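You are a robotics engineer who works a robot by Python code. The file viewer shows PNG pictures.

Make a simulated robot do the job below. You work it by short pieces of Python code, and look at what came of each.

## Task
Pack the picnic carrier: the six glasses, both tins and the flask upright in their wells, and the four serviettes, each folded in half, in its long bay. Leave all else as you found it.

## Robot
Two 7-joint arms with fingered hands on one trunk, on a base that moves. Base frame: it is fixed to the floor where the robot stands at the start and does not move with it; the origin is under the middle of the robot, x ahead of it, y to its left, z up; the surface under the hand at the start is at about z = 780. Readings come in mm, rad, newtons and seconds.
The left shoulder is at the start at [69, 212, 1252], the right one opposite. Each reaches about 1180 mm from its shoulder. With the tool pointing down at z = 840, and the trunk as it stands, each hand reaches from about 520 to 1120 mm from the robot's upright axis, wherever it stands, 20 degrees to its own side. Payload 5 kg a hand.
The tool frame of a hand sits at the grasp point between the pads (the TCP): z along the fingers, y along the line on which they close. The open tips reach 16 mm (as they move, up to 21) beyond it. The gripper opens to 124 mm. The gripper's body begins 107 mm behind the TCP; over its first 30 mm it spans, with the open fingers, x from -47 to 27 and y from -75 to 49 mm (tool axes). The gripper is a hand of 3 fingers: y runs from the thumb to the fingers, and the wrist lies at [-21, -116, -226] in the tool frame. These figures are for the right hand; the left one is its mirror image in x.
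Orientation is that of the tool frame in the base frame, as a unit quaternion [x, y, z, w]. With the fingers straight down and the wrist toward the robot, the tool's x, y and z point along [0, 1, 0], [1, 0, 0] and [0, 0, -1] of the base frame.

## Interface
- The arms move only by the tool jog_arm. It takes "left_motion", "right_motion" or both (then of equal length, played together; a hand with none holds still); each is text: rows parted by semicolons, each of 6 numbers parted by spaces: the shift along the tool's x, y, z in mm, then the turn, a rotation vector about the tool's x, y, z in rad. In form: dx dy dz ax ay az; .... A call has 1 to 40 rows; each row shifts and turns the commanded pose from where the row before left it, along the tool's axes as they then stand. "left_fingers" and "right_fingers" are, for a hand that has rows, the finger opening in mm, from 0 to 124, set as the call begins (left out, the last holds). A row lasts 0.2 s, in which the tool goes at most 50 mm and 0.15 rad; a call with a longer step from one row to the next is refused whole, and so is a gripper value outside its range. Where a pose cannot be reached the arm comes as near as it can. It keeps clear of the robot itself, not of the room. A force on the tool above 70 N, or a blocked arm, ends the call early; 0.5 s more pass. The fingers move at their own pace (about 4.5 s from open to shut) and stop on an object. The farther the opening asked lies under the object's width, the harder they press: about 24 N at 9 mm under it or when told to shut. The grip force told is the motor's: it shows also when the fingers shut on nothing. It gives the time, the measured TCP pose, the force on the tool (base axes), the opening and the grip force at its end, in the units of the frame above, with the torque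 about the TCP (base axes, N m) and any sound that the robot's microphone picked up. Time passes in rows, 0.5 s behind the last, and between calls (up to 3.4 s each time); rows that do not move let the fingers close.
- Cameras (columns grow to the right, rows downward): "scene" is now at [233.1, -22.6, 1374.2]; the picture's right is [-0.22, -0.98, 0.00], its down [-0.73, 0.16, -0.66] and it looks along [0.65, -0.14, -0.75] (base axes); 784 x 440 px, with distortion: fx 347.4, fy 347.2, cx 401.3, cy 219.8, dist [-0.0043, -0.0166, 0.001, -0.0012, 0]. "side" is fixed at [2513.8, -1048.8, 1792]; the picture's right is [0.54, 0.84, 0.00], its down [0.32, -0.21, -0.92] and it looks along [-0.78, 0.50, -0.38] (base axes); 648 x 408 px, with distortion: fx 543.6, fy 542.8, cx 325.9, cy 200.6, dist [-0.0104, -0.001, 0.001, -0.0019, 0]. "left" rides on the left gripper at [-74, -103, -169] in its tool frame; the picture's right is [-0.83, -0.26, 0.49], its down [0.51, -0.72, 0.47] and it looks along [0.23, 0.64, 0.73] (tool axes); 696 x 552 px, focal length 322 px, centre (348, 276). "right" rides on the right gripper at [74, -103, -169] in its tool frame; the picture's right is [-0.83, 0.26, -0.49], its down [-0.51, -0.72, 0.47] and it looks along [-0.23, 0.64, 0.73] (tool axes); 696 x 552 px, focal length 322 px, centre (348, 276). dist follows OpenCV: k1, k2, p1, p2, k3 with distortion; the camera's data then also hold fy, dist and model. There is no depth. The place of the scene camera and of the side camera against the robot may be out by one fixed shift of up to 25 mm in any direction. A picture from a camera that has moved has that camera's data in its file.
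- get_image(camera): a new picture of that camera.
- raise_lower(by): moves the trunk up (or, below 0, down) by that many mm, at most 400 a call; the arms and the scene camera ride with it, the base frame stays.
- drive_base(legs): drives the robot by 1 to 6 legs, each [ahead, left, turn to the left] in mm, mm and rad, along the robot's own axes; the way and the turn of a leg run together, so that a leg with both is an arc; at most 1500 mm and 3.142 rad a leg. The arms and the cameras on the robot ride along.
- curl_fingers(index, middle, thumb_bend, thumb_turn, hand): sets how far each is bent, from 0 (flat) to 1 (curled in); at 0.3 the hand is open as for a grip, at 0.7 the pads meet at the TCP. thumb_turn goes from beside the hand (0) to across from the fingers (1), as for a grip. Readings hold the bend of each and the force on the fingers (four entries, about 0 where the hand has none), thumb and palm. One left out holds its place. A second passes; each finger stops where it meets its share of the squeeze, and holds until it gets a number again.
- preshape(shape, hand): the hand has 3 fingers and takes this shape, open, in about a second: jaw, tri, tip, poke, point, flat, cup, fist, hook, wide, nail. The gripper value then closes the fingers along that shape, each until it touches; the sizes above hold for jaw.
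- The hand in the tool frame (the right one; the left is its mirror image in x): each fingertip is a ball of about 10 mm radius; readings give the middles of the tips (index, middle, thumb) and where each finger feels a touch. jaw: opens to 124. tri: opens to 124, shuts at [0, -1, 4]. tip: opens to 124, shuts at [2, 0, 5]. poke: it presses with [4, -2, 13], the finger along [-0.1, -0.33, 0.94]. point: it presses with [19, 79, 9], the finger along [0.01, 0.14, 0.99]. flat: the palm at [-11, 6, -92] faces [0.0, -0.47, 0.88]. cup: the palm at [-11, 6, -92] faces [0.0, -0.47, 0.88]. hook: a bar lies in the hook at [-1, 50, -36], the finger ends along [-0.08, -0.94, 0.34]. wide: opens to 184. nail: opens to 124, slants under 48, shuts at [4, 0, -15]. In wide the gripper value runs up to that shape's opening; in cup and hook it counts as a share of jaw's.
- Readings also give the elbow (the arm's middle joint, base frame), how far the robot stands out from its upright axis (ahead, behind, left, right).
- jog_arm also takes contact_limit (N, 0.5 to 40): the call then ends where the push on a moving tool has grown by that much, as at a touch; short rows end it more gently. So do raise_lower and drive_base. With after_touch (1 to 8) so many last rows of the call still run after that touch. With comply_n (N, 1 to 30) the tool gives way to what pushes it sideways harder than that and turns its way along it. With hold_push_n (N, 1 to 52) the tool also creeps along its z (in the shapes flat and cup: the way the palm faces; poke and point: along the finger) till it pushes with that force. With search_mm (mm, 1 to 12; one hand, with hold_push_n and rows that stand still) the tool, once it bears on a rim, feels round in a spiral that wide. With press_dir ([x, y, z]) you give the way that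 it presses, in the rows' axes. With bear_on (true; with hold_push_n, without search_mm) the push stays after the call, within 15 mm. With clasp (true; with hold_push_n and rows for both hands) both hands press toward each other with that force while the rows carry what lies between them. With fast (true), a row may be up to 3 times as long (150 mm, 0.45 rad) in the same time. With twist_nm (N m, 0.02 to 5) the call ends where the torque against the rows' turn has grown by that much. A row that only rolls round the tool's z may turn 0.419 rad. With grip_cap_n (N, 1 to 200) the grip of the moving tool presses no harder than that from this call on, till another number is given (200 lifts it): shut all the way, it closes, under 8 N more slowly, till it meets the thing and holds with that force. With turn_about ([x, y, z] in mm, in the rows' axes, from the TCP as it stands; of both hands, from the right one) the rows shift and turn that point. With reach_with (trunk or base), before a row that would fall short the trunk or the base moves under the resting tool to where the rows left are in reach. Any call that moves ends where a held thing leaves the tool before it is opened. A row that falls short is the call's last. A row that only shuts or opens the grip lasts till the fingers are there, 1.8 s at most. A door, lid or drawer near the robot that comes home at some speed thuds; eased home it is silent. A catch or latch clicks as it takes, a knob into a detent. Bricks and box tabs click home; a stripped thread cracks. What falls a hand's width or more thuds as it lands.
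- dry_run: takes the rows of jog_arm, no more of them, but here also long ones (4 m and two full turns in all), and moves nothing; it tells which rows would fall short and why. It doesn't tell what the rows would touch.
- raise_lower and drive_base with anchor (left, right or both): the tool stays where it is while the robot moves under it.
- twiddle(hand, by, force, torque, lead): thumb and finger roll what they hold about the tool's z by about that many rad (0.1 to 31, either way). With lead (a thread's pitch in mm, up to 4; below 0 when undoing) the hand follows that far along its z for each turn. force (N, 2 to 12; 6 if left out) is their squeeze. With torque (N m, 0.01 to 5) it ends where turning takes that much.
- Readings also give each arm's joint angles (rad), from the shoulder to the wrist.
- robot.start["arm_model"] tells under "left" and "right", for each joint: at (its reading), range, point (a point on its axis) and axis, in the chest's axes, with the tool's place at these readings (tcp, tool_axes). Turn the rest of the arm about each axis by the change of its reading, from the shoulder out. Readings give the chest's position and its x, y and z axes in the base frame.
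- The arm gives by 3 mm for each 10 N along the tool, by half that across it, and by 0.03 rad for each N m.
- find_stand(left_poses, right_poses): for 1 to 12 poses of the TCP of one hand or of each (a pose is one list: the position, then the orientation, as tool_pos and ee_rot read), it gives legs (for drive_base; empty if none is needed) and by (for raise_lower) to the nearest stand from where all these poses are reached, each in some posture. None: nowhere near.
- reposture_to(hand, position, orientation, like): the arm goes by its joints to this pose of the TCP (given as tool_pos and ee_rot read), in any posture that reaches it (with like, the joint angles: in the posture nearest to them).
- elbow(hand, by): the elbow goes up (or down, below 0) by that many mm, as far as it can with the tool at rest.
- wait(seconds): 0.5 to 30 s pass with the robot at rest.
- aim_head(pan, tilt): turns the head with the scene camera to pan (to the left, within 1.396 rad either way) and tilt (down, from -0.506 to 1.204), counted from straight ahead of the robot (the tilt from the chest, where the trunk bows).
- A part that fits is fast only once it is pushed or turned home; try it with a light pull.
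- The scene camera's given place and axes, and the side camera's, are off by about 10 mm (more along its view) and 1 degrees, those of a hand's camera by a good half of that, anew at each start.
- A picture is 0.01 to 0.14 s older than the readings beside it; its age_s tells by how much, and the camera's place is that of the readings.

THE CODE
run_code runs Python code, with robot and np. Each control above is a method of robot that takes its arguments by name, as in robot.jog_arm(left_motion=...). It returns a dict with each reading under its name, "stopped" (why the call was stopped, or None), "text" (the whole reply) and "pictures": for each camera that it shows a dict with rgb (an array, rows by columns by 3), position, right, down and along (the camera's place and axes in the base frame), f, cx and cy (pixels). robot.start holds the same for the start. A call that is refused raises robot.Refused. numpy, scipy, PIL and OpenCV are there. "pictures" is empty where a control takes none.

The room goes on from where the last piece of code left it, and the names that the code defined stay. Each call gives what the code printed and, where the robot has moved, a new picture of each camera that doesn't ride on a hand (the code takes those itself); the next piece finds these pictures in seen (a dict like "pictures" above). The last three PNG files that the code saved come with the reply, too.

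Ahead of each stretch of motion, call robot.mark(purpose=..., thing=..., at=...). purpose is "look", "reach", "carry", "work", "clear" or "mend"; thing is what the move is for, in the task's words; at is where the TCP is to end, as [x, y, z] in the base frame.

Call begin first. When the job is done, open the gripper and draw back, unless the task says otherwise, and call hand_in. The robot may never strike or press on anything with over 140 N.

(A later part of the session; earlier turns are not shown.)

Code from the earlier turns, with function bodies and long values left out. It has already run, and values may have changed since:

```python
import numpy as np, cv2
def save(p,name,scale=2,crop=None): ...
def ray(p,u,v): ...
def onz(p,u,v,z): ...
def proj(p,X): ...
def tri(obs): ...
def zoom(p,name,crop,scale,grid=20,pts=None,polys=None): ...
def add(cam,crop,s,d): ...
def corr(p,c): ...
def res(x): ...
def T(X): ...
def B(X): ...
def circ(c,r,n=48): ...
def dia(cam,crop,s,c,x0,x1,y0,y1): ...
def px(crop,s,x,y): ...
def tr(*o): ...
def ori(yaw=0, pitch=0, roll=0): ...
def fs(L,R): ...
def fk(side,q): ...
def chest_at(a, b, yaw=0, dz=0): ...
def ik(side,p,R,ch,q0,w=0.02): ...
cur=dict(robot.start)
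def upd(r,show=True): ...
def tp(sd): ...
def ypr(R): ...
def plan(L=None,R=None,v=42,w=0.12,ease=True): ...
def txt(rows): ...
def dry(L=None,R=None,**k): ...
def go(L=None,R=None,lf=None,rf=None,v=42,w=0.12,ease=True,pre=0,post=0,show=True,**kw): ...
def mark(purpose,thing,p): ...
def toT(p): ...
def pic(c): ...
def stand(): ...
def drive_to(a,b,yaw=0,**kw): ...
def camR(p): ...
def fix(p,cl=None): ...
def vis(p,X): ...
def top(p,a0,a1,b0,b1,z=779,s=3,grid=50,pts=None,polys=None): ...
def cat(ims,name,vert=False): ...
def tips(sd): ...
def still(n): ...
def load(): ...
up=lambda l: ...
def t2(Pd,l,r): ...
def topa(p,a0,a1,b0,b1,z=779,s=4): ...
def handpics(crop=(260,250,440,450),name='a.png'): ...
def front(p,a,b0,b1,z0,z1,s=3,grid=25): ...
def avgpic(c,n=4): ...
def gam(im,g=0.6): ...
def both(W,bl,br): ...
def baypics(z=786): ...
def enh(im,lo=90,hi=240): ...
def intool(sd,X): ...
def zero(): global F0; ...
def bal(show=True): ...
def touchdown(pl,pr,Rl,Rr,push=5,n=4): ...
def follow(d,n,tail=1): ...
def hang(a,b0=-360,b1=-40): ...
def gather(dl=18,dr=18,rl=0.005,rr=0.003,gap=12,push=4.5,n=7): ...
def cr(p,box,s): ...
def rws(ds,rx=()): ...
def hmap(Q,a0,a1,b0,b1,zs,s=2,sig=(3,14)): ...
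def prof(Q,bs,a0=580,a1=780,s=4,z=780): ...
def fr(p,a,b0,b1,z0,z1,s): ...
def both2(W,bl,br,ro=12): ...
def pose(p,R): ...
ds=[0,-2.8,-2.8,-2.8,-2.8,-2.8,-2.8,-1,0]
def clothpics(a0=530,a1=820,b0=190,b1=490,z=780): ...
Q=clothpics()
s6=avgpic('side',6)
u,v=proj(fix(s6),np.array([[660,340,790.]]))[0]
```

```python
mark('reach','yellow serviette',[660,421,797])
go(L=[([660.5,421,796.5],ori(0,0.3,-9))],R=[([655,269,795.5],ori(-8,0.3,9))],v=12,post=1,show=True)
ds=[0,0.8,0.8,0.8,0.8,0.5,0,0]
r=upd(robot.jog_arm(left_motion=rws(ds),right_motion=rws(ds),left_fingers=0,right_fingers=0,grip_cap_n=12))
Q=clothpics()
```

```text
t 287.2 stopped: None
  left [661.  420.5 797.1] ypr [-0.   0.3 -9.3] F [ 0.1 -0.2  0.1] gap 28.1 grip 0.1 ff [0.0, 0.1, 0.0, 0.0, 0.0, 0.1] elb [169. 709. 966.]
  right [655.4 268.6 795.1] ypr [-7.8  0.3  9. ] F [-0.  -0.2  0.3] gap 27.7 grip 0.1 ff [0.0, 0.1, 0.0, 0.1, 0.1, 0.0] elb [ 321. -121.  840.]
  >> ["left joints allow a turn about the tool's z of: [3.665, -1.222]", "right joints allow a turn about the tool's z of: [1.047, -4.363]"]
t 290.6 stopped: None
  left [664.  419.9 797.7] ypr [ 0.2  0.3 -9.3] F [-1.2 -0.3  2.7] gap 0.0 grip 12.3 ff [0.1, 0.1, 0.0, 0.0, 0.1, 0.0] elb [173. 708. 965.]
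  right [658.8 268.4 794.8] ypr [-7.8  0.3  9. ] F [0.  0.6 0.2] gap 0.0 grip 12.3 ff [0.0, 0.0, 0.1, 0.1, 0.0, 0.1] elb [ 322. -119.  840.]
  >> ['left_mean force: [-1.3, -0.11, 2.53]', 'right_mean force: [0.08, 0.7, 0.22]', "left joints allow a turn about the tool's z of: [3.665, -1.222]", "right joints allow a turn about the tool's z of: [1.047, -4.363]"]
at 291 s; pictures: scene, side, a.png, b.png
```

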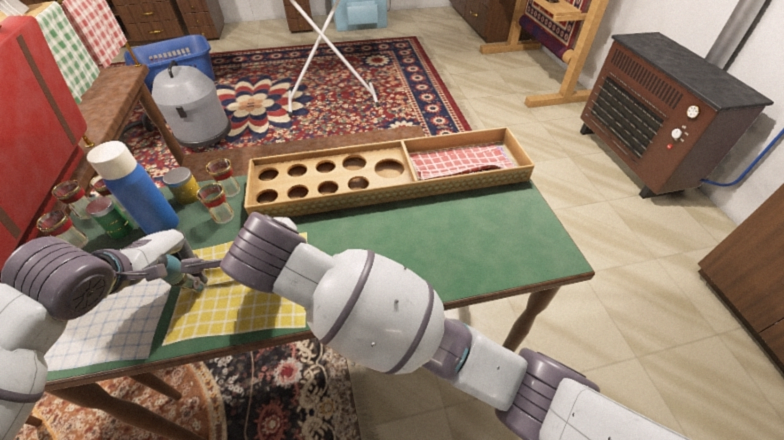

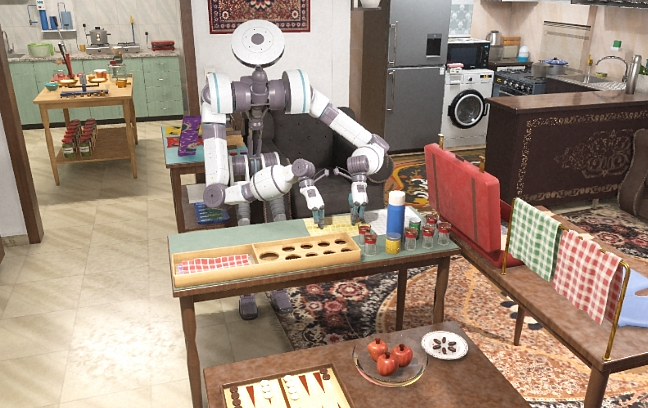

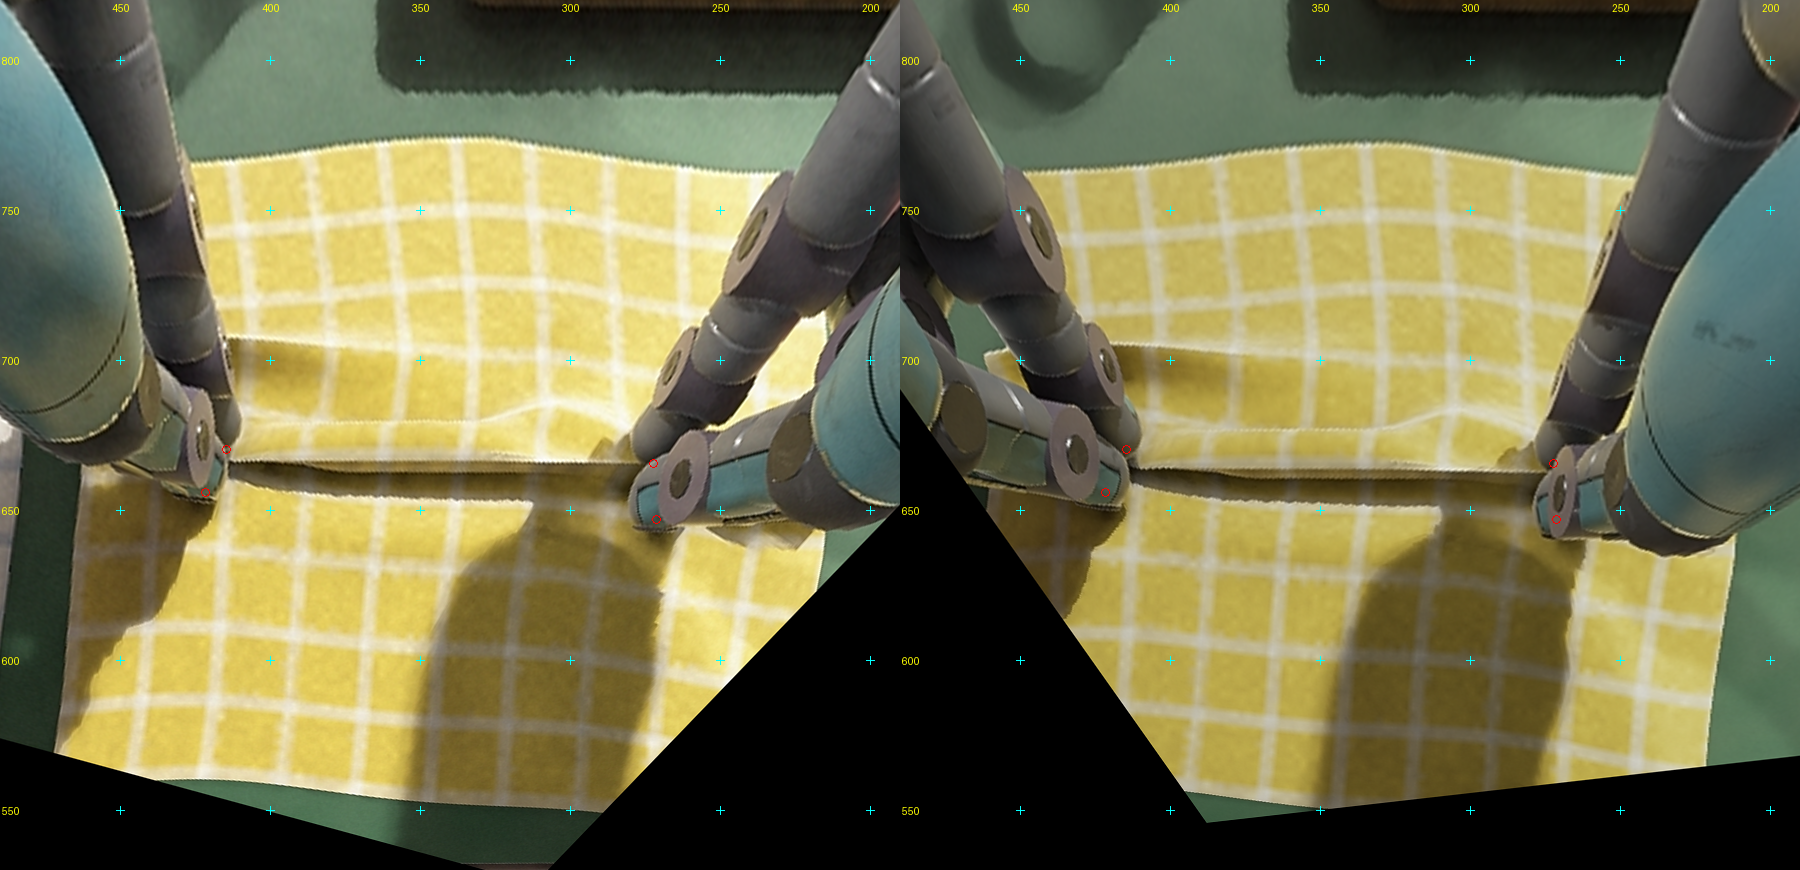

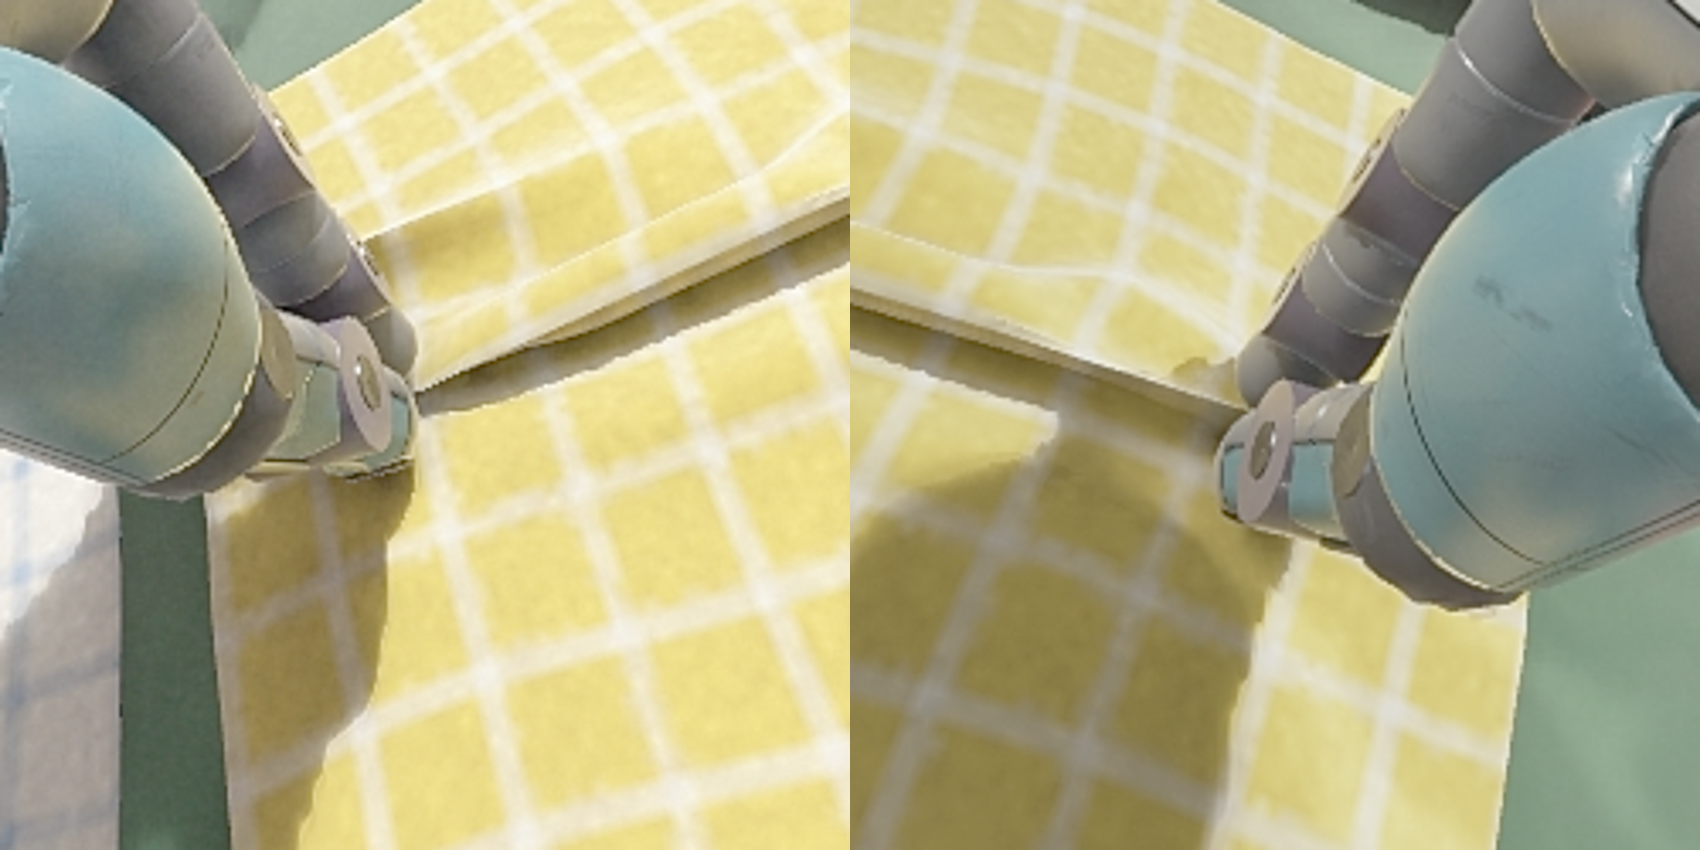

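```python
mark('carry','yellow serviette',[662,420,836])
r=upd(robot.jog_arm(left_motion=up([2,4,8,12,12]),right_motion=up([2,4,9,13,13])))
print(cur['left_fingertips'],cur['right_fingertips'])
Q=clothpics()
```

```text
t 292.8 stopped: None
  left [664.3 426.3 834.4] ypr [ 0.2  0.3 -9.3] F [-0.2  0.3 -0.1] gap 0.0 grip 6.4 ff [0.1, 0.1, 0.0, 0.1, 0.0, 0.0] elb [179. 717. 980.]
  right [657.7 262.2 836. ] ypr [-7.8  0.4  9.1] F [ 0.1 -0.2  0.2] gap 0.0 grip 12.0 ff [0.0, 0.0, 0.0, 0.1, 0.1, 0.0] elb [ 337. -118.  850.]
  >> ["left joints allow a turn about the tool's z of: [3.665, -2.094]", "right joints allow a turn about the tool's z of: [0.524, -4.363]"]
[[-4.7, 6.3, 4.7], [13.1, -2.0, -71.2], [1.7, -6.9, 4.7]] [[3.8, 6.1, 5.7], [-11.4, -3.0, -70.8], [0.4, -12.4, 5.4]]
at 294 s; pictures: scene, side, a.png, b.png
```

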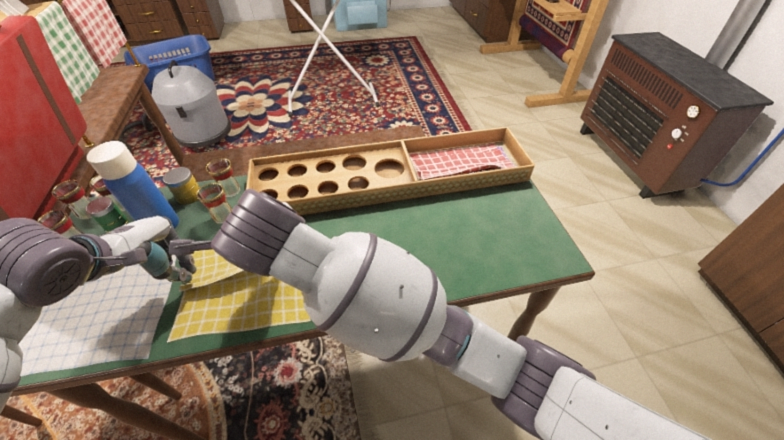

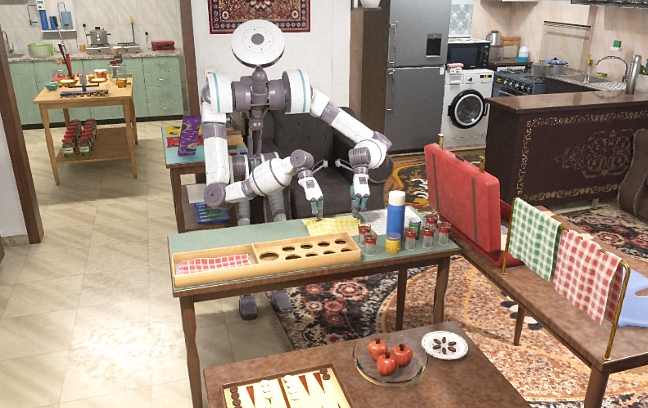

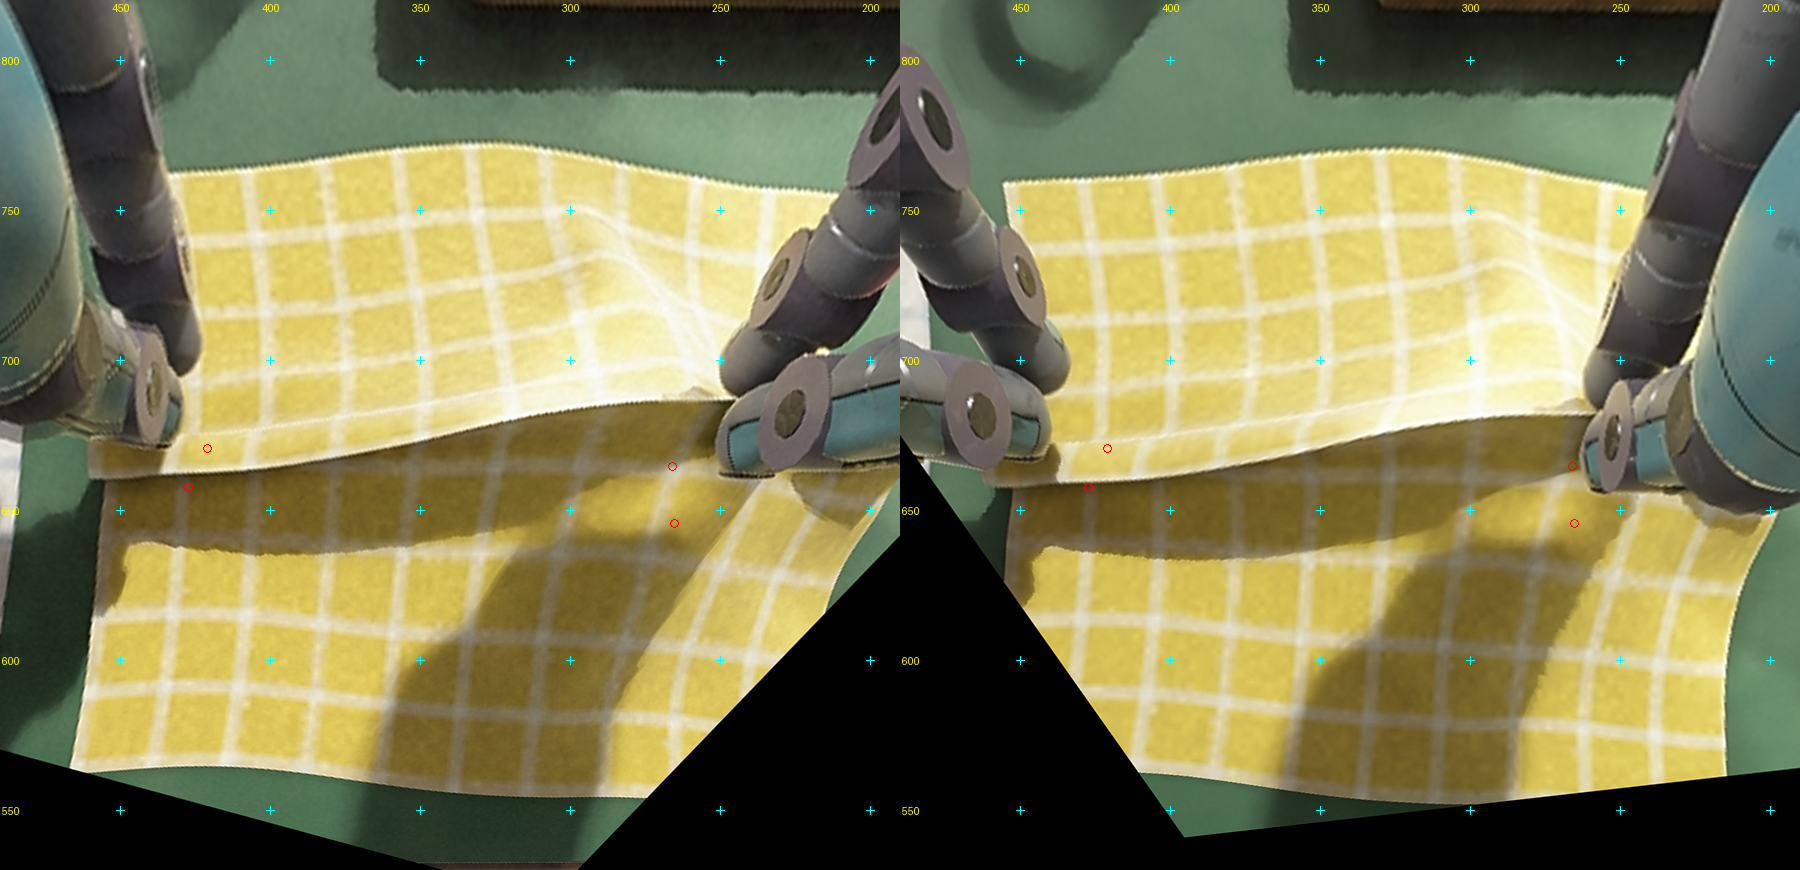

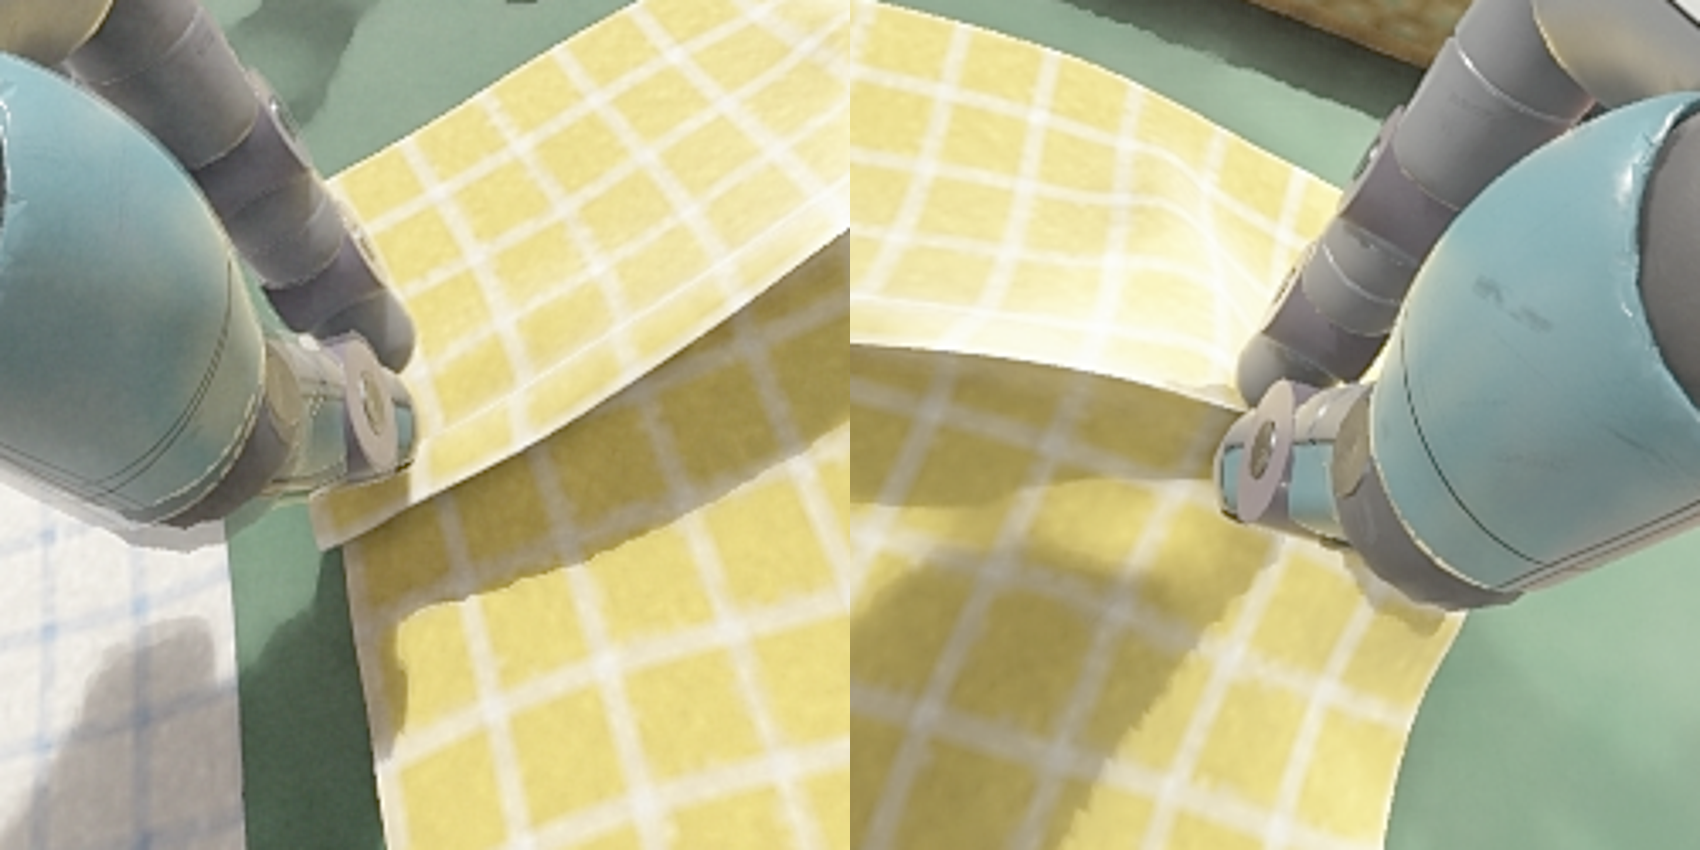

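```python
mark('mend','yellow serviette',[657,428,802])
go(L=[([657,428,824],ori(0,0,-8)),([657,428,802],ori(0,0,-8))],lf=30,v=12,pre=3,post=1)
Q=clothpics()
print(tips('left'))
```

```text
t 296.5 stopped: None
  left [657.3 428.7 801.4] ypr [-0.5 -0.  -8. ] F [ 0.   0.  -0.1] gap 28.5 grip 0.2 ff [0.1, 0.1, 0.0, 0.1, 0.0, 0.0] elb [168. 714. 973.]
  right [657.8 262.2 836.1] ypr [-7.8  0.3  9. ] F [-0.1 -0.1  0.1] gap 0.0 grip 11.8 ff [0.0, 0.1, 0.0, 0.0, 0.0, 0.0] elb [ 338. -117.  850.]
  >> ["left joints allow a turn about the tool's z of: [3.665, -0.873]"]
[[682.12  427.263 795.697]
 [652.632 448.446 855.376]
 [631.329 428.384 797.852]]
at 297 s; pictures: scene, side, a.png, b.png
```

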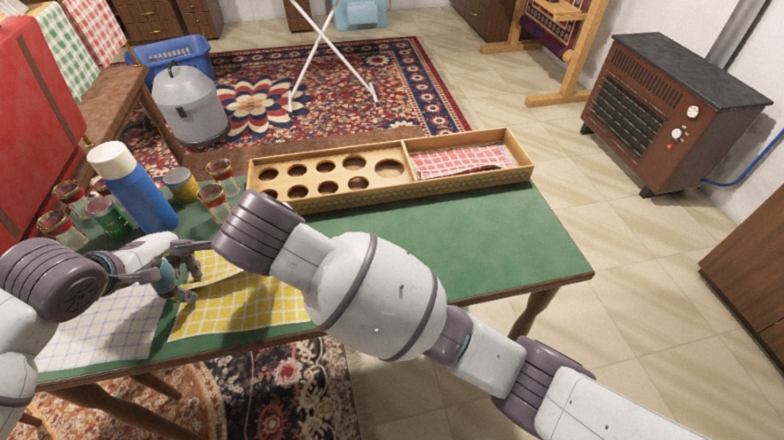

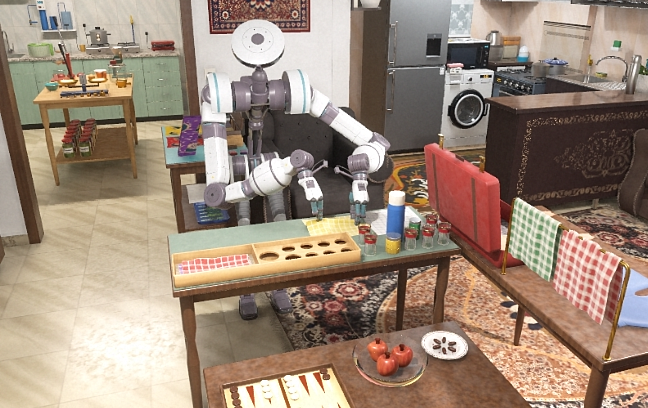

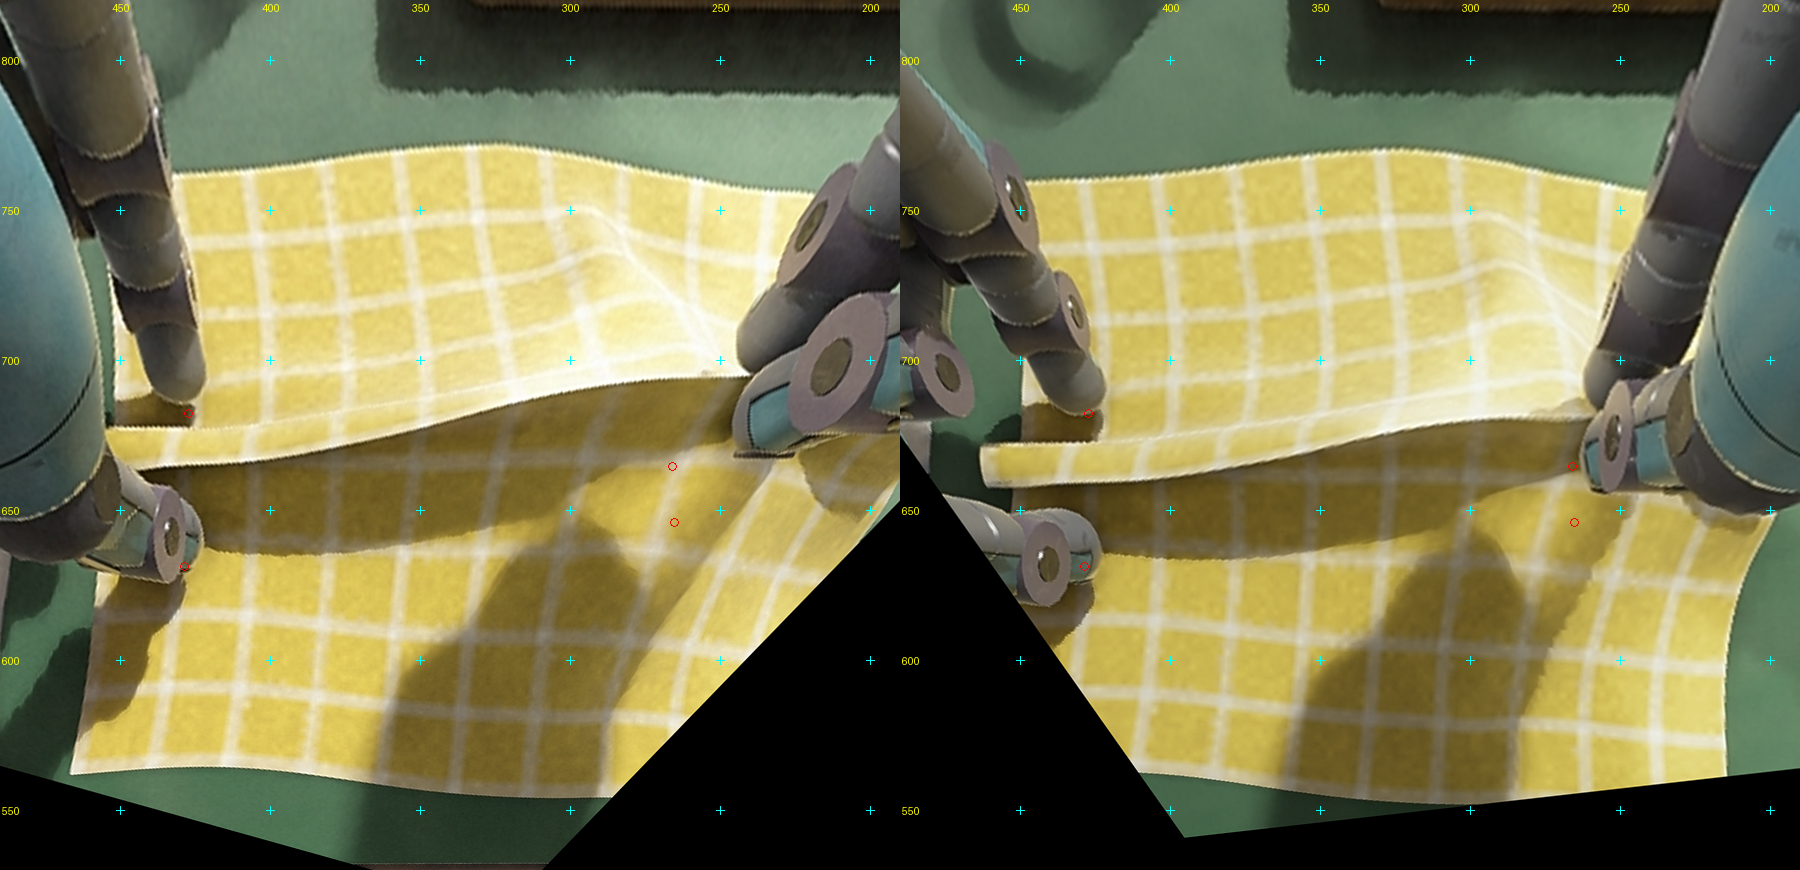

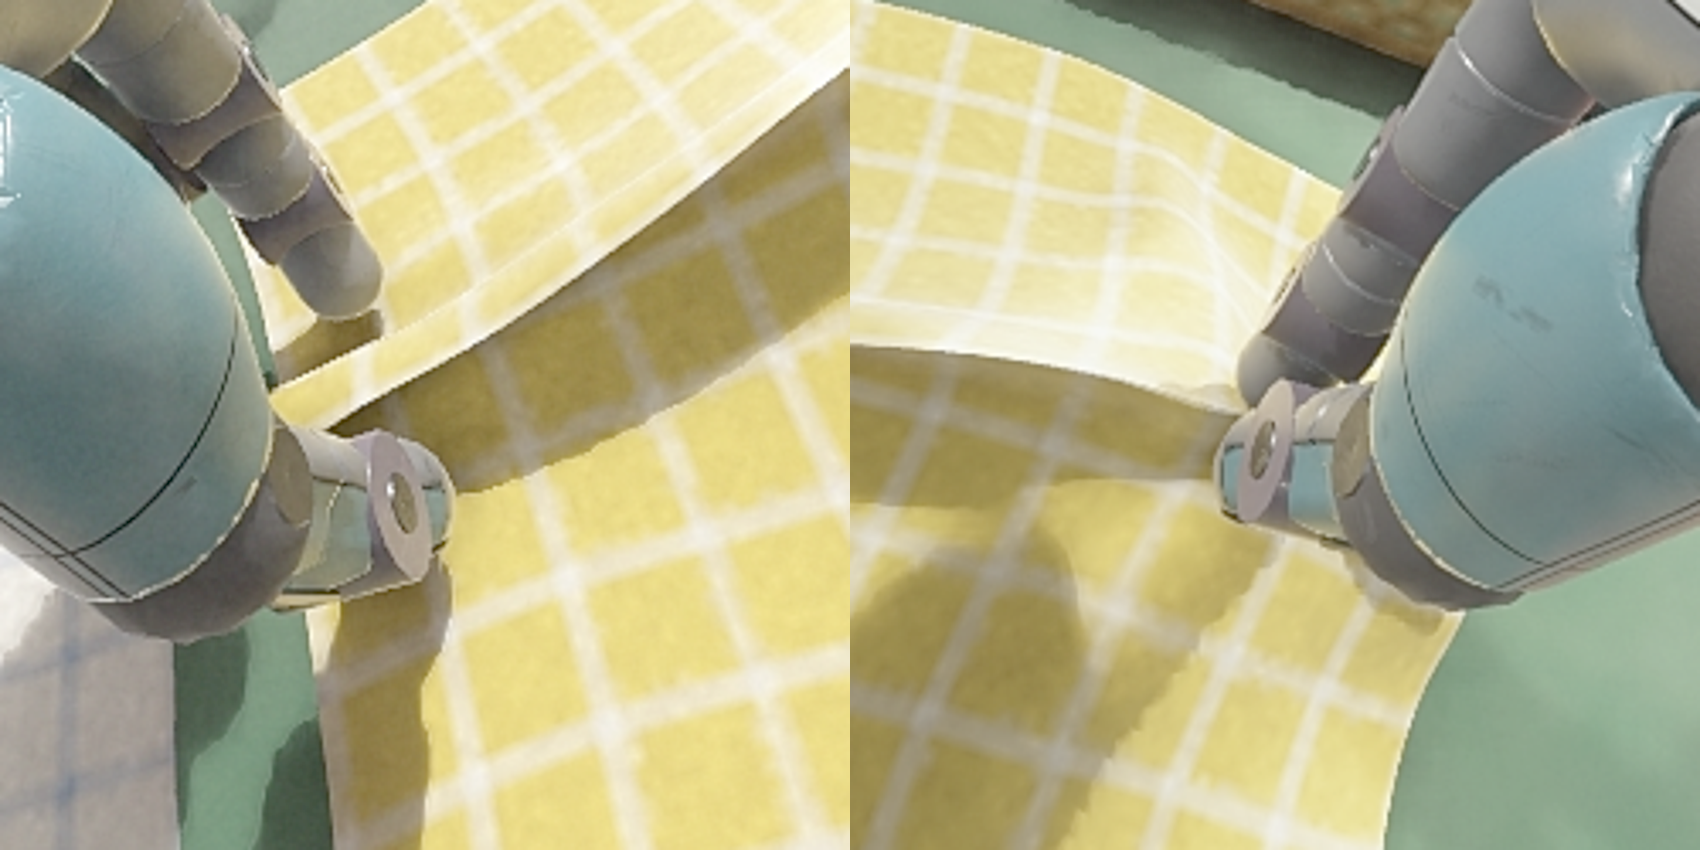

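```python
mark('mend','yellow serviette',[665,428,835])
rows='0 0 2 0 0 0; 0 1.5 1.5 0 0 0; 0 1.8 0 0 0 0; 0 1.8 0 0 0 0; 0 1.8 0 0 0 0; 0 1.2 0 0 0 0; '+still(2)
r=upd(robot.jog_arm(left_motion=rows,left_fingers=0,grip_cap_n=12))
p,R_=tp('left')
r=go(L=[([p[0],p[1]-1,p[2]+8],R_),([p[0]-2,p[1]-3,836],R_)],v=[5,12])
print(cur['left_fingertips'])
Q=clothpics()
```

```text
t 299.7 stopped: None
  left [665.4 427.3 798. ] ypr [-0.5 -0.  -8. ] F [-0.4 -0.2  0. ] gap 0.0 grip 12.1 ff [0.0, 0.1, 0.0, 0.1, 0.0, 0.0] elb [173. 710. 968.]
  right [657.8 262.2 836.1] ypr [-7.8  0.3  9. ] F [-0.1 -0.1  0.1] gap 0.0 grip 12.2 ff [0.0, 0.1, 0.0, 0.0, 0.0, 0.1] elb [ 338. -117.  850.]
  >> ['left_mean force: [-0.11, 0.04, -0.04]', 'right_mean force: [-0.1, -0.2, 0.01]', "left joints allow a turn about the tool's z of: [3.665, -1.222]"]
t 301.4 stopped: None
  left [663.3 424.8 836. ] ypr [-0.4 -0.  -8. ] F [ 0.   0.2 -0.3] gap 0.0 grip 11.3 ff [0.0, 0.0, 0.0, 0.0, 0.0, 0.0] elb [182. 715. 980.]
  right [657.8 262.1 836.1] ypr [-7.8  0.3  9. ] F [ 0.1 -0.1  0.2] gap 0.0 grip 11.8 ff [0.1, 0.1, 0.0, 0.0, 0.0, 0.0] elb [ 338. -117.  850.]
  >> ["left joints allow a turn about the tool's z of: [3.665, -1.047]"]
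[[-3.4, 4.6, 5.1], [12.5, -3.6, -71.4], [0.3, -13.0, 4.1]]
at 302 s; pictures: scene, side, a.png, b.png
```

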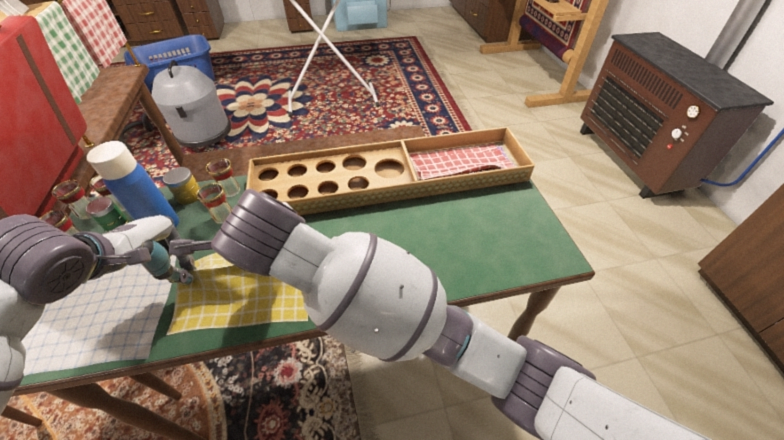

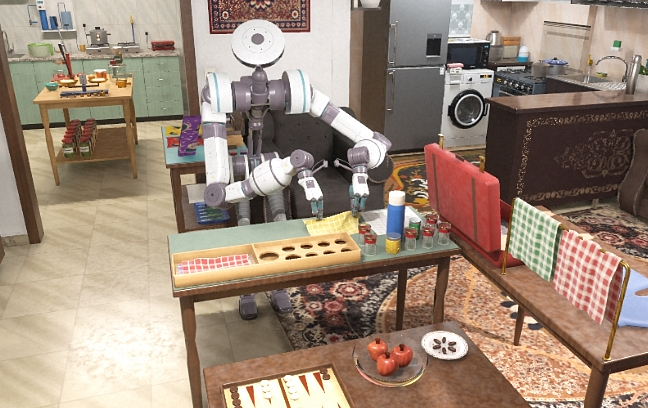

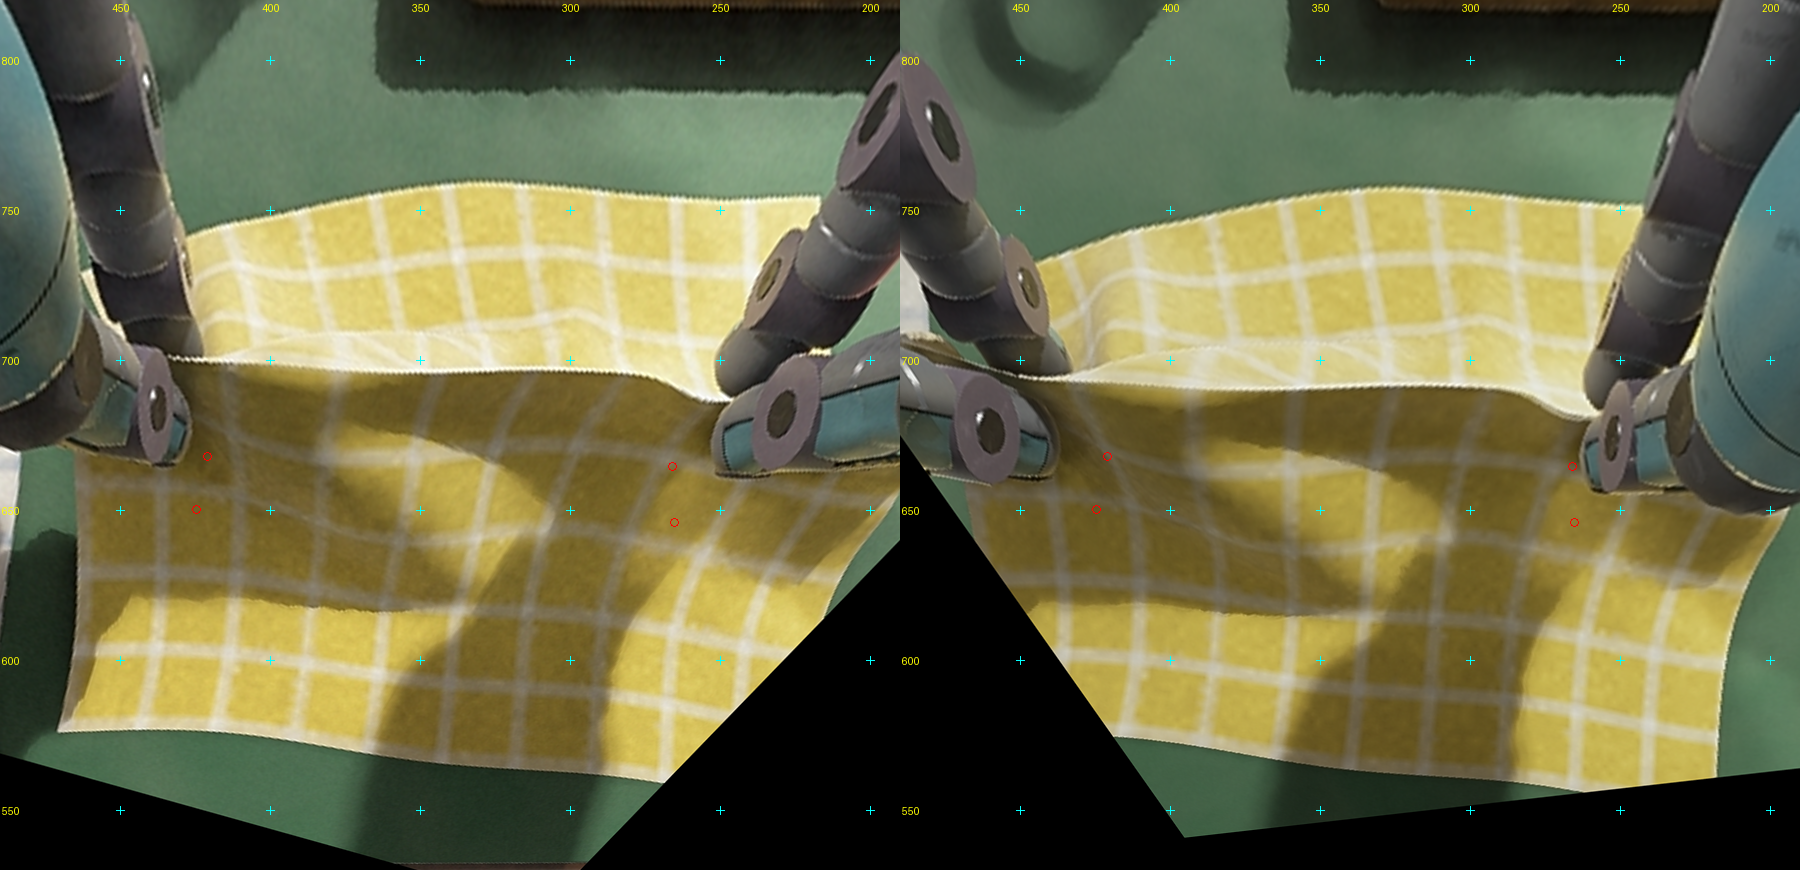

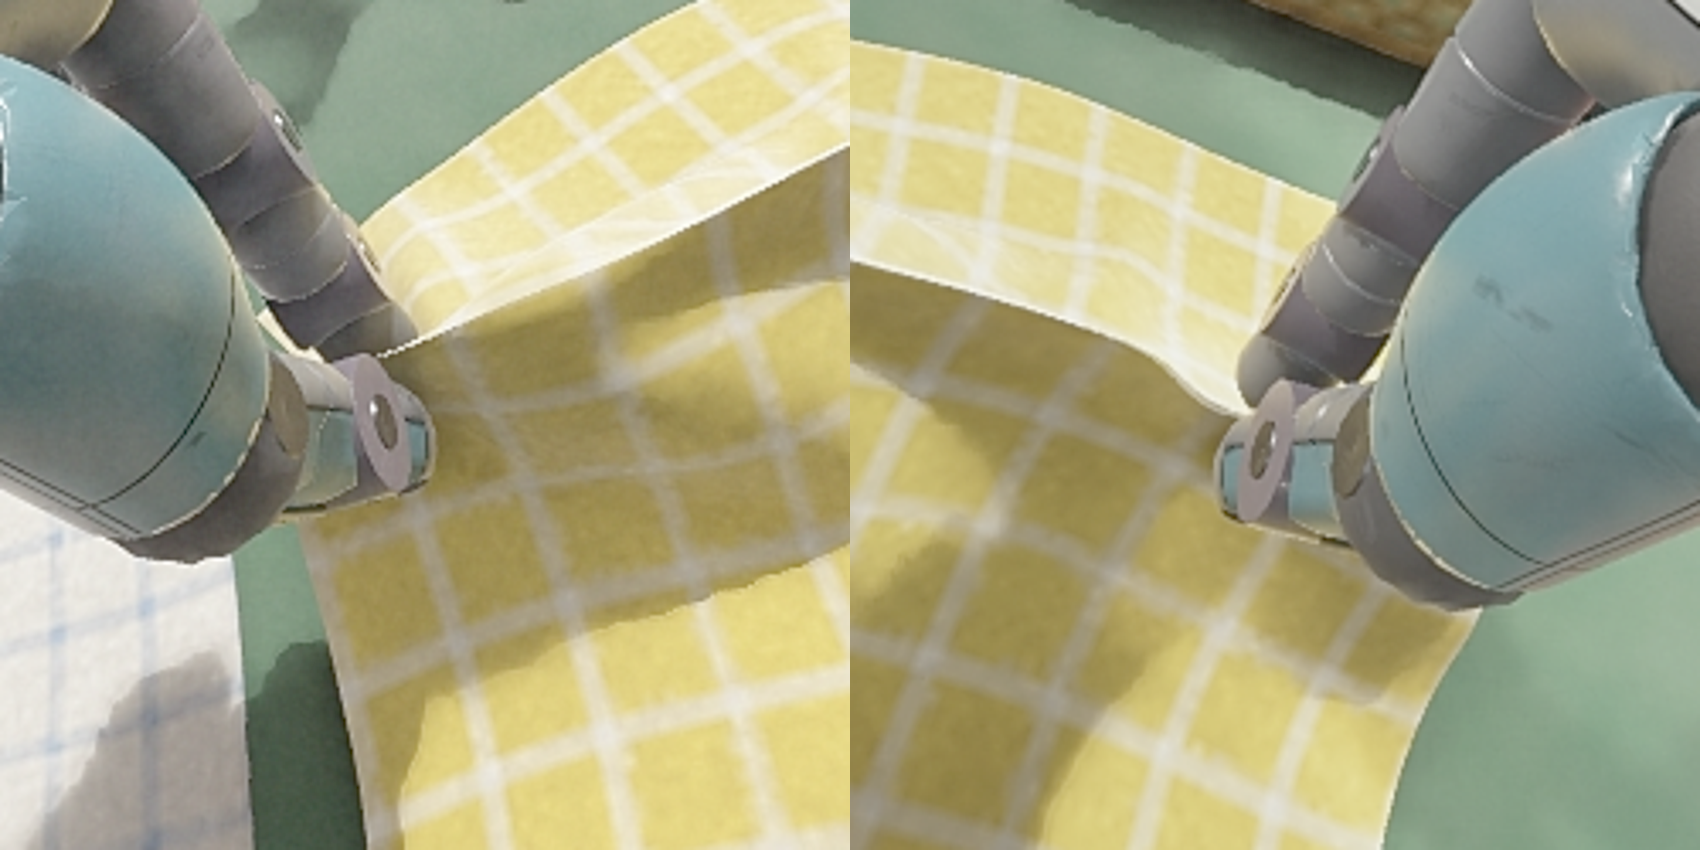

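```python
def pair(W,d=161,dz=-7,ro=9,yl=0,yr=0):
    # W: (a, b of left hand, z, pitch)
    return dict(L=[([a,b,z+dz],ori(yl,p,-ro)) for a,b,z,p in W],R=[([a,b-d,z],ori(yr,p,ro)) for a,b,z,p in W])
W=[(661,422,880,0),(668,395,925,0),(700,200,955,0),(760,-60,962,0),(800,-106,962,0)]
W2=[(835,-106,955,0),(878,-106,885,2),(922,-106,830,4),(948,-106,814,5)]
dry(**pair(W+W2),v=45)
pp=pair(W); pp['R'][0]=(pp['R'][0][0],ori(-5,0,9)); 
mark('carry','yellow serviette',[800,-106,955])
r=go(**pp,v=[20,28,40,40,28])
hang(800)
```

```text
20 rows: every row is in reach
left fingertips at the last pose, as now bent (base frame): [[893.0, -357.0, 801.0], [886.0, -327.0, 872.0], [876.0, -349.0, 800.0]]
right fingertips at the last pose, as now bent (base frame): [[849.0, -505.0, 810.0], [826.0, -527.0, 883.0], [830.0, -504.0, 809.0]]
t 310.3 stopped: None
  left [ 801.6 -105.5  952.6] ypr [ 0.1 -0.3 -8.7] F [-0.5 -0.  -0.1] gap 0.0 grip 12.3 ff [0.1, 0.0, 0.0, 0.1, 0.0, 0.0] elb [ 495.  317. 1018.]
  right [ 797.3 -267.1  963.5] ypr [-0.3  0.1  9.1] F [ 0.1 -0.4  0.3] gap 0.0 grip 11.9 ff [0.0, 0.0, 0.0, 0.0, 0.0, 0.1] elb [ 289. -450. 1018.]
  >> ["left joints allow a turn about the tool's z of: [2.618, -0.873]", "right joints allow a turn about the tool's z of: [2.618, -3.142]"]
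at 313 s; pictures: scene, side, b.png, a.png
```

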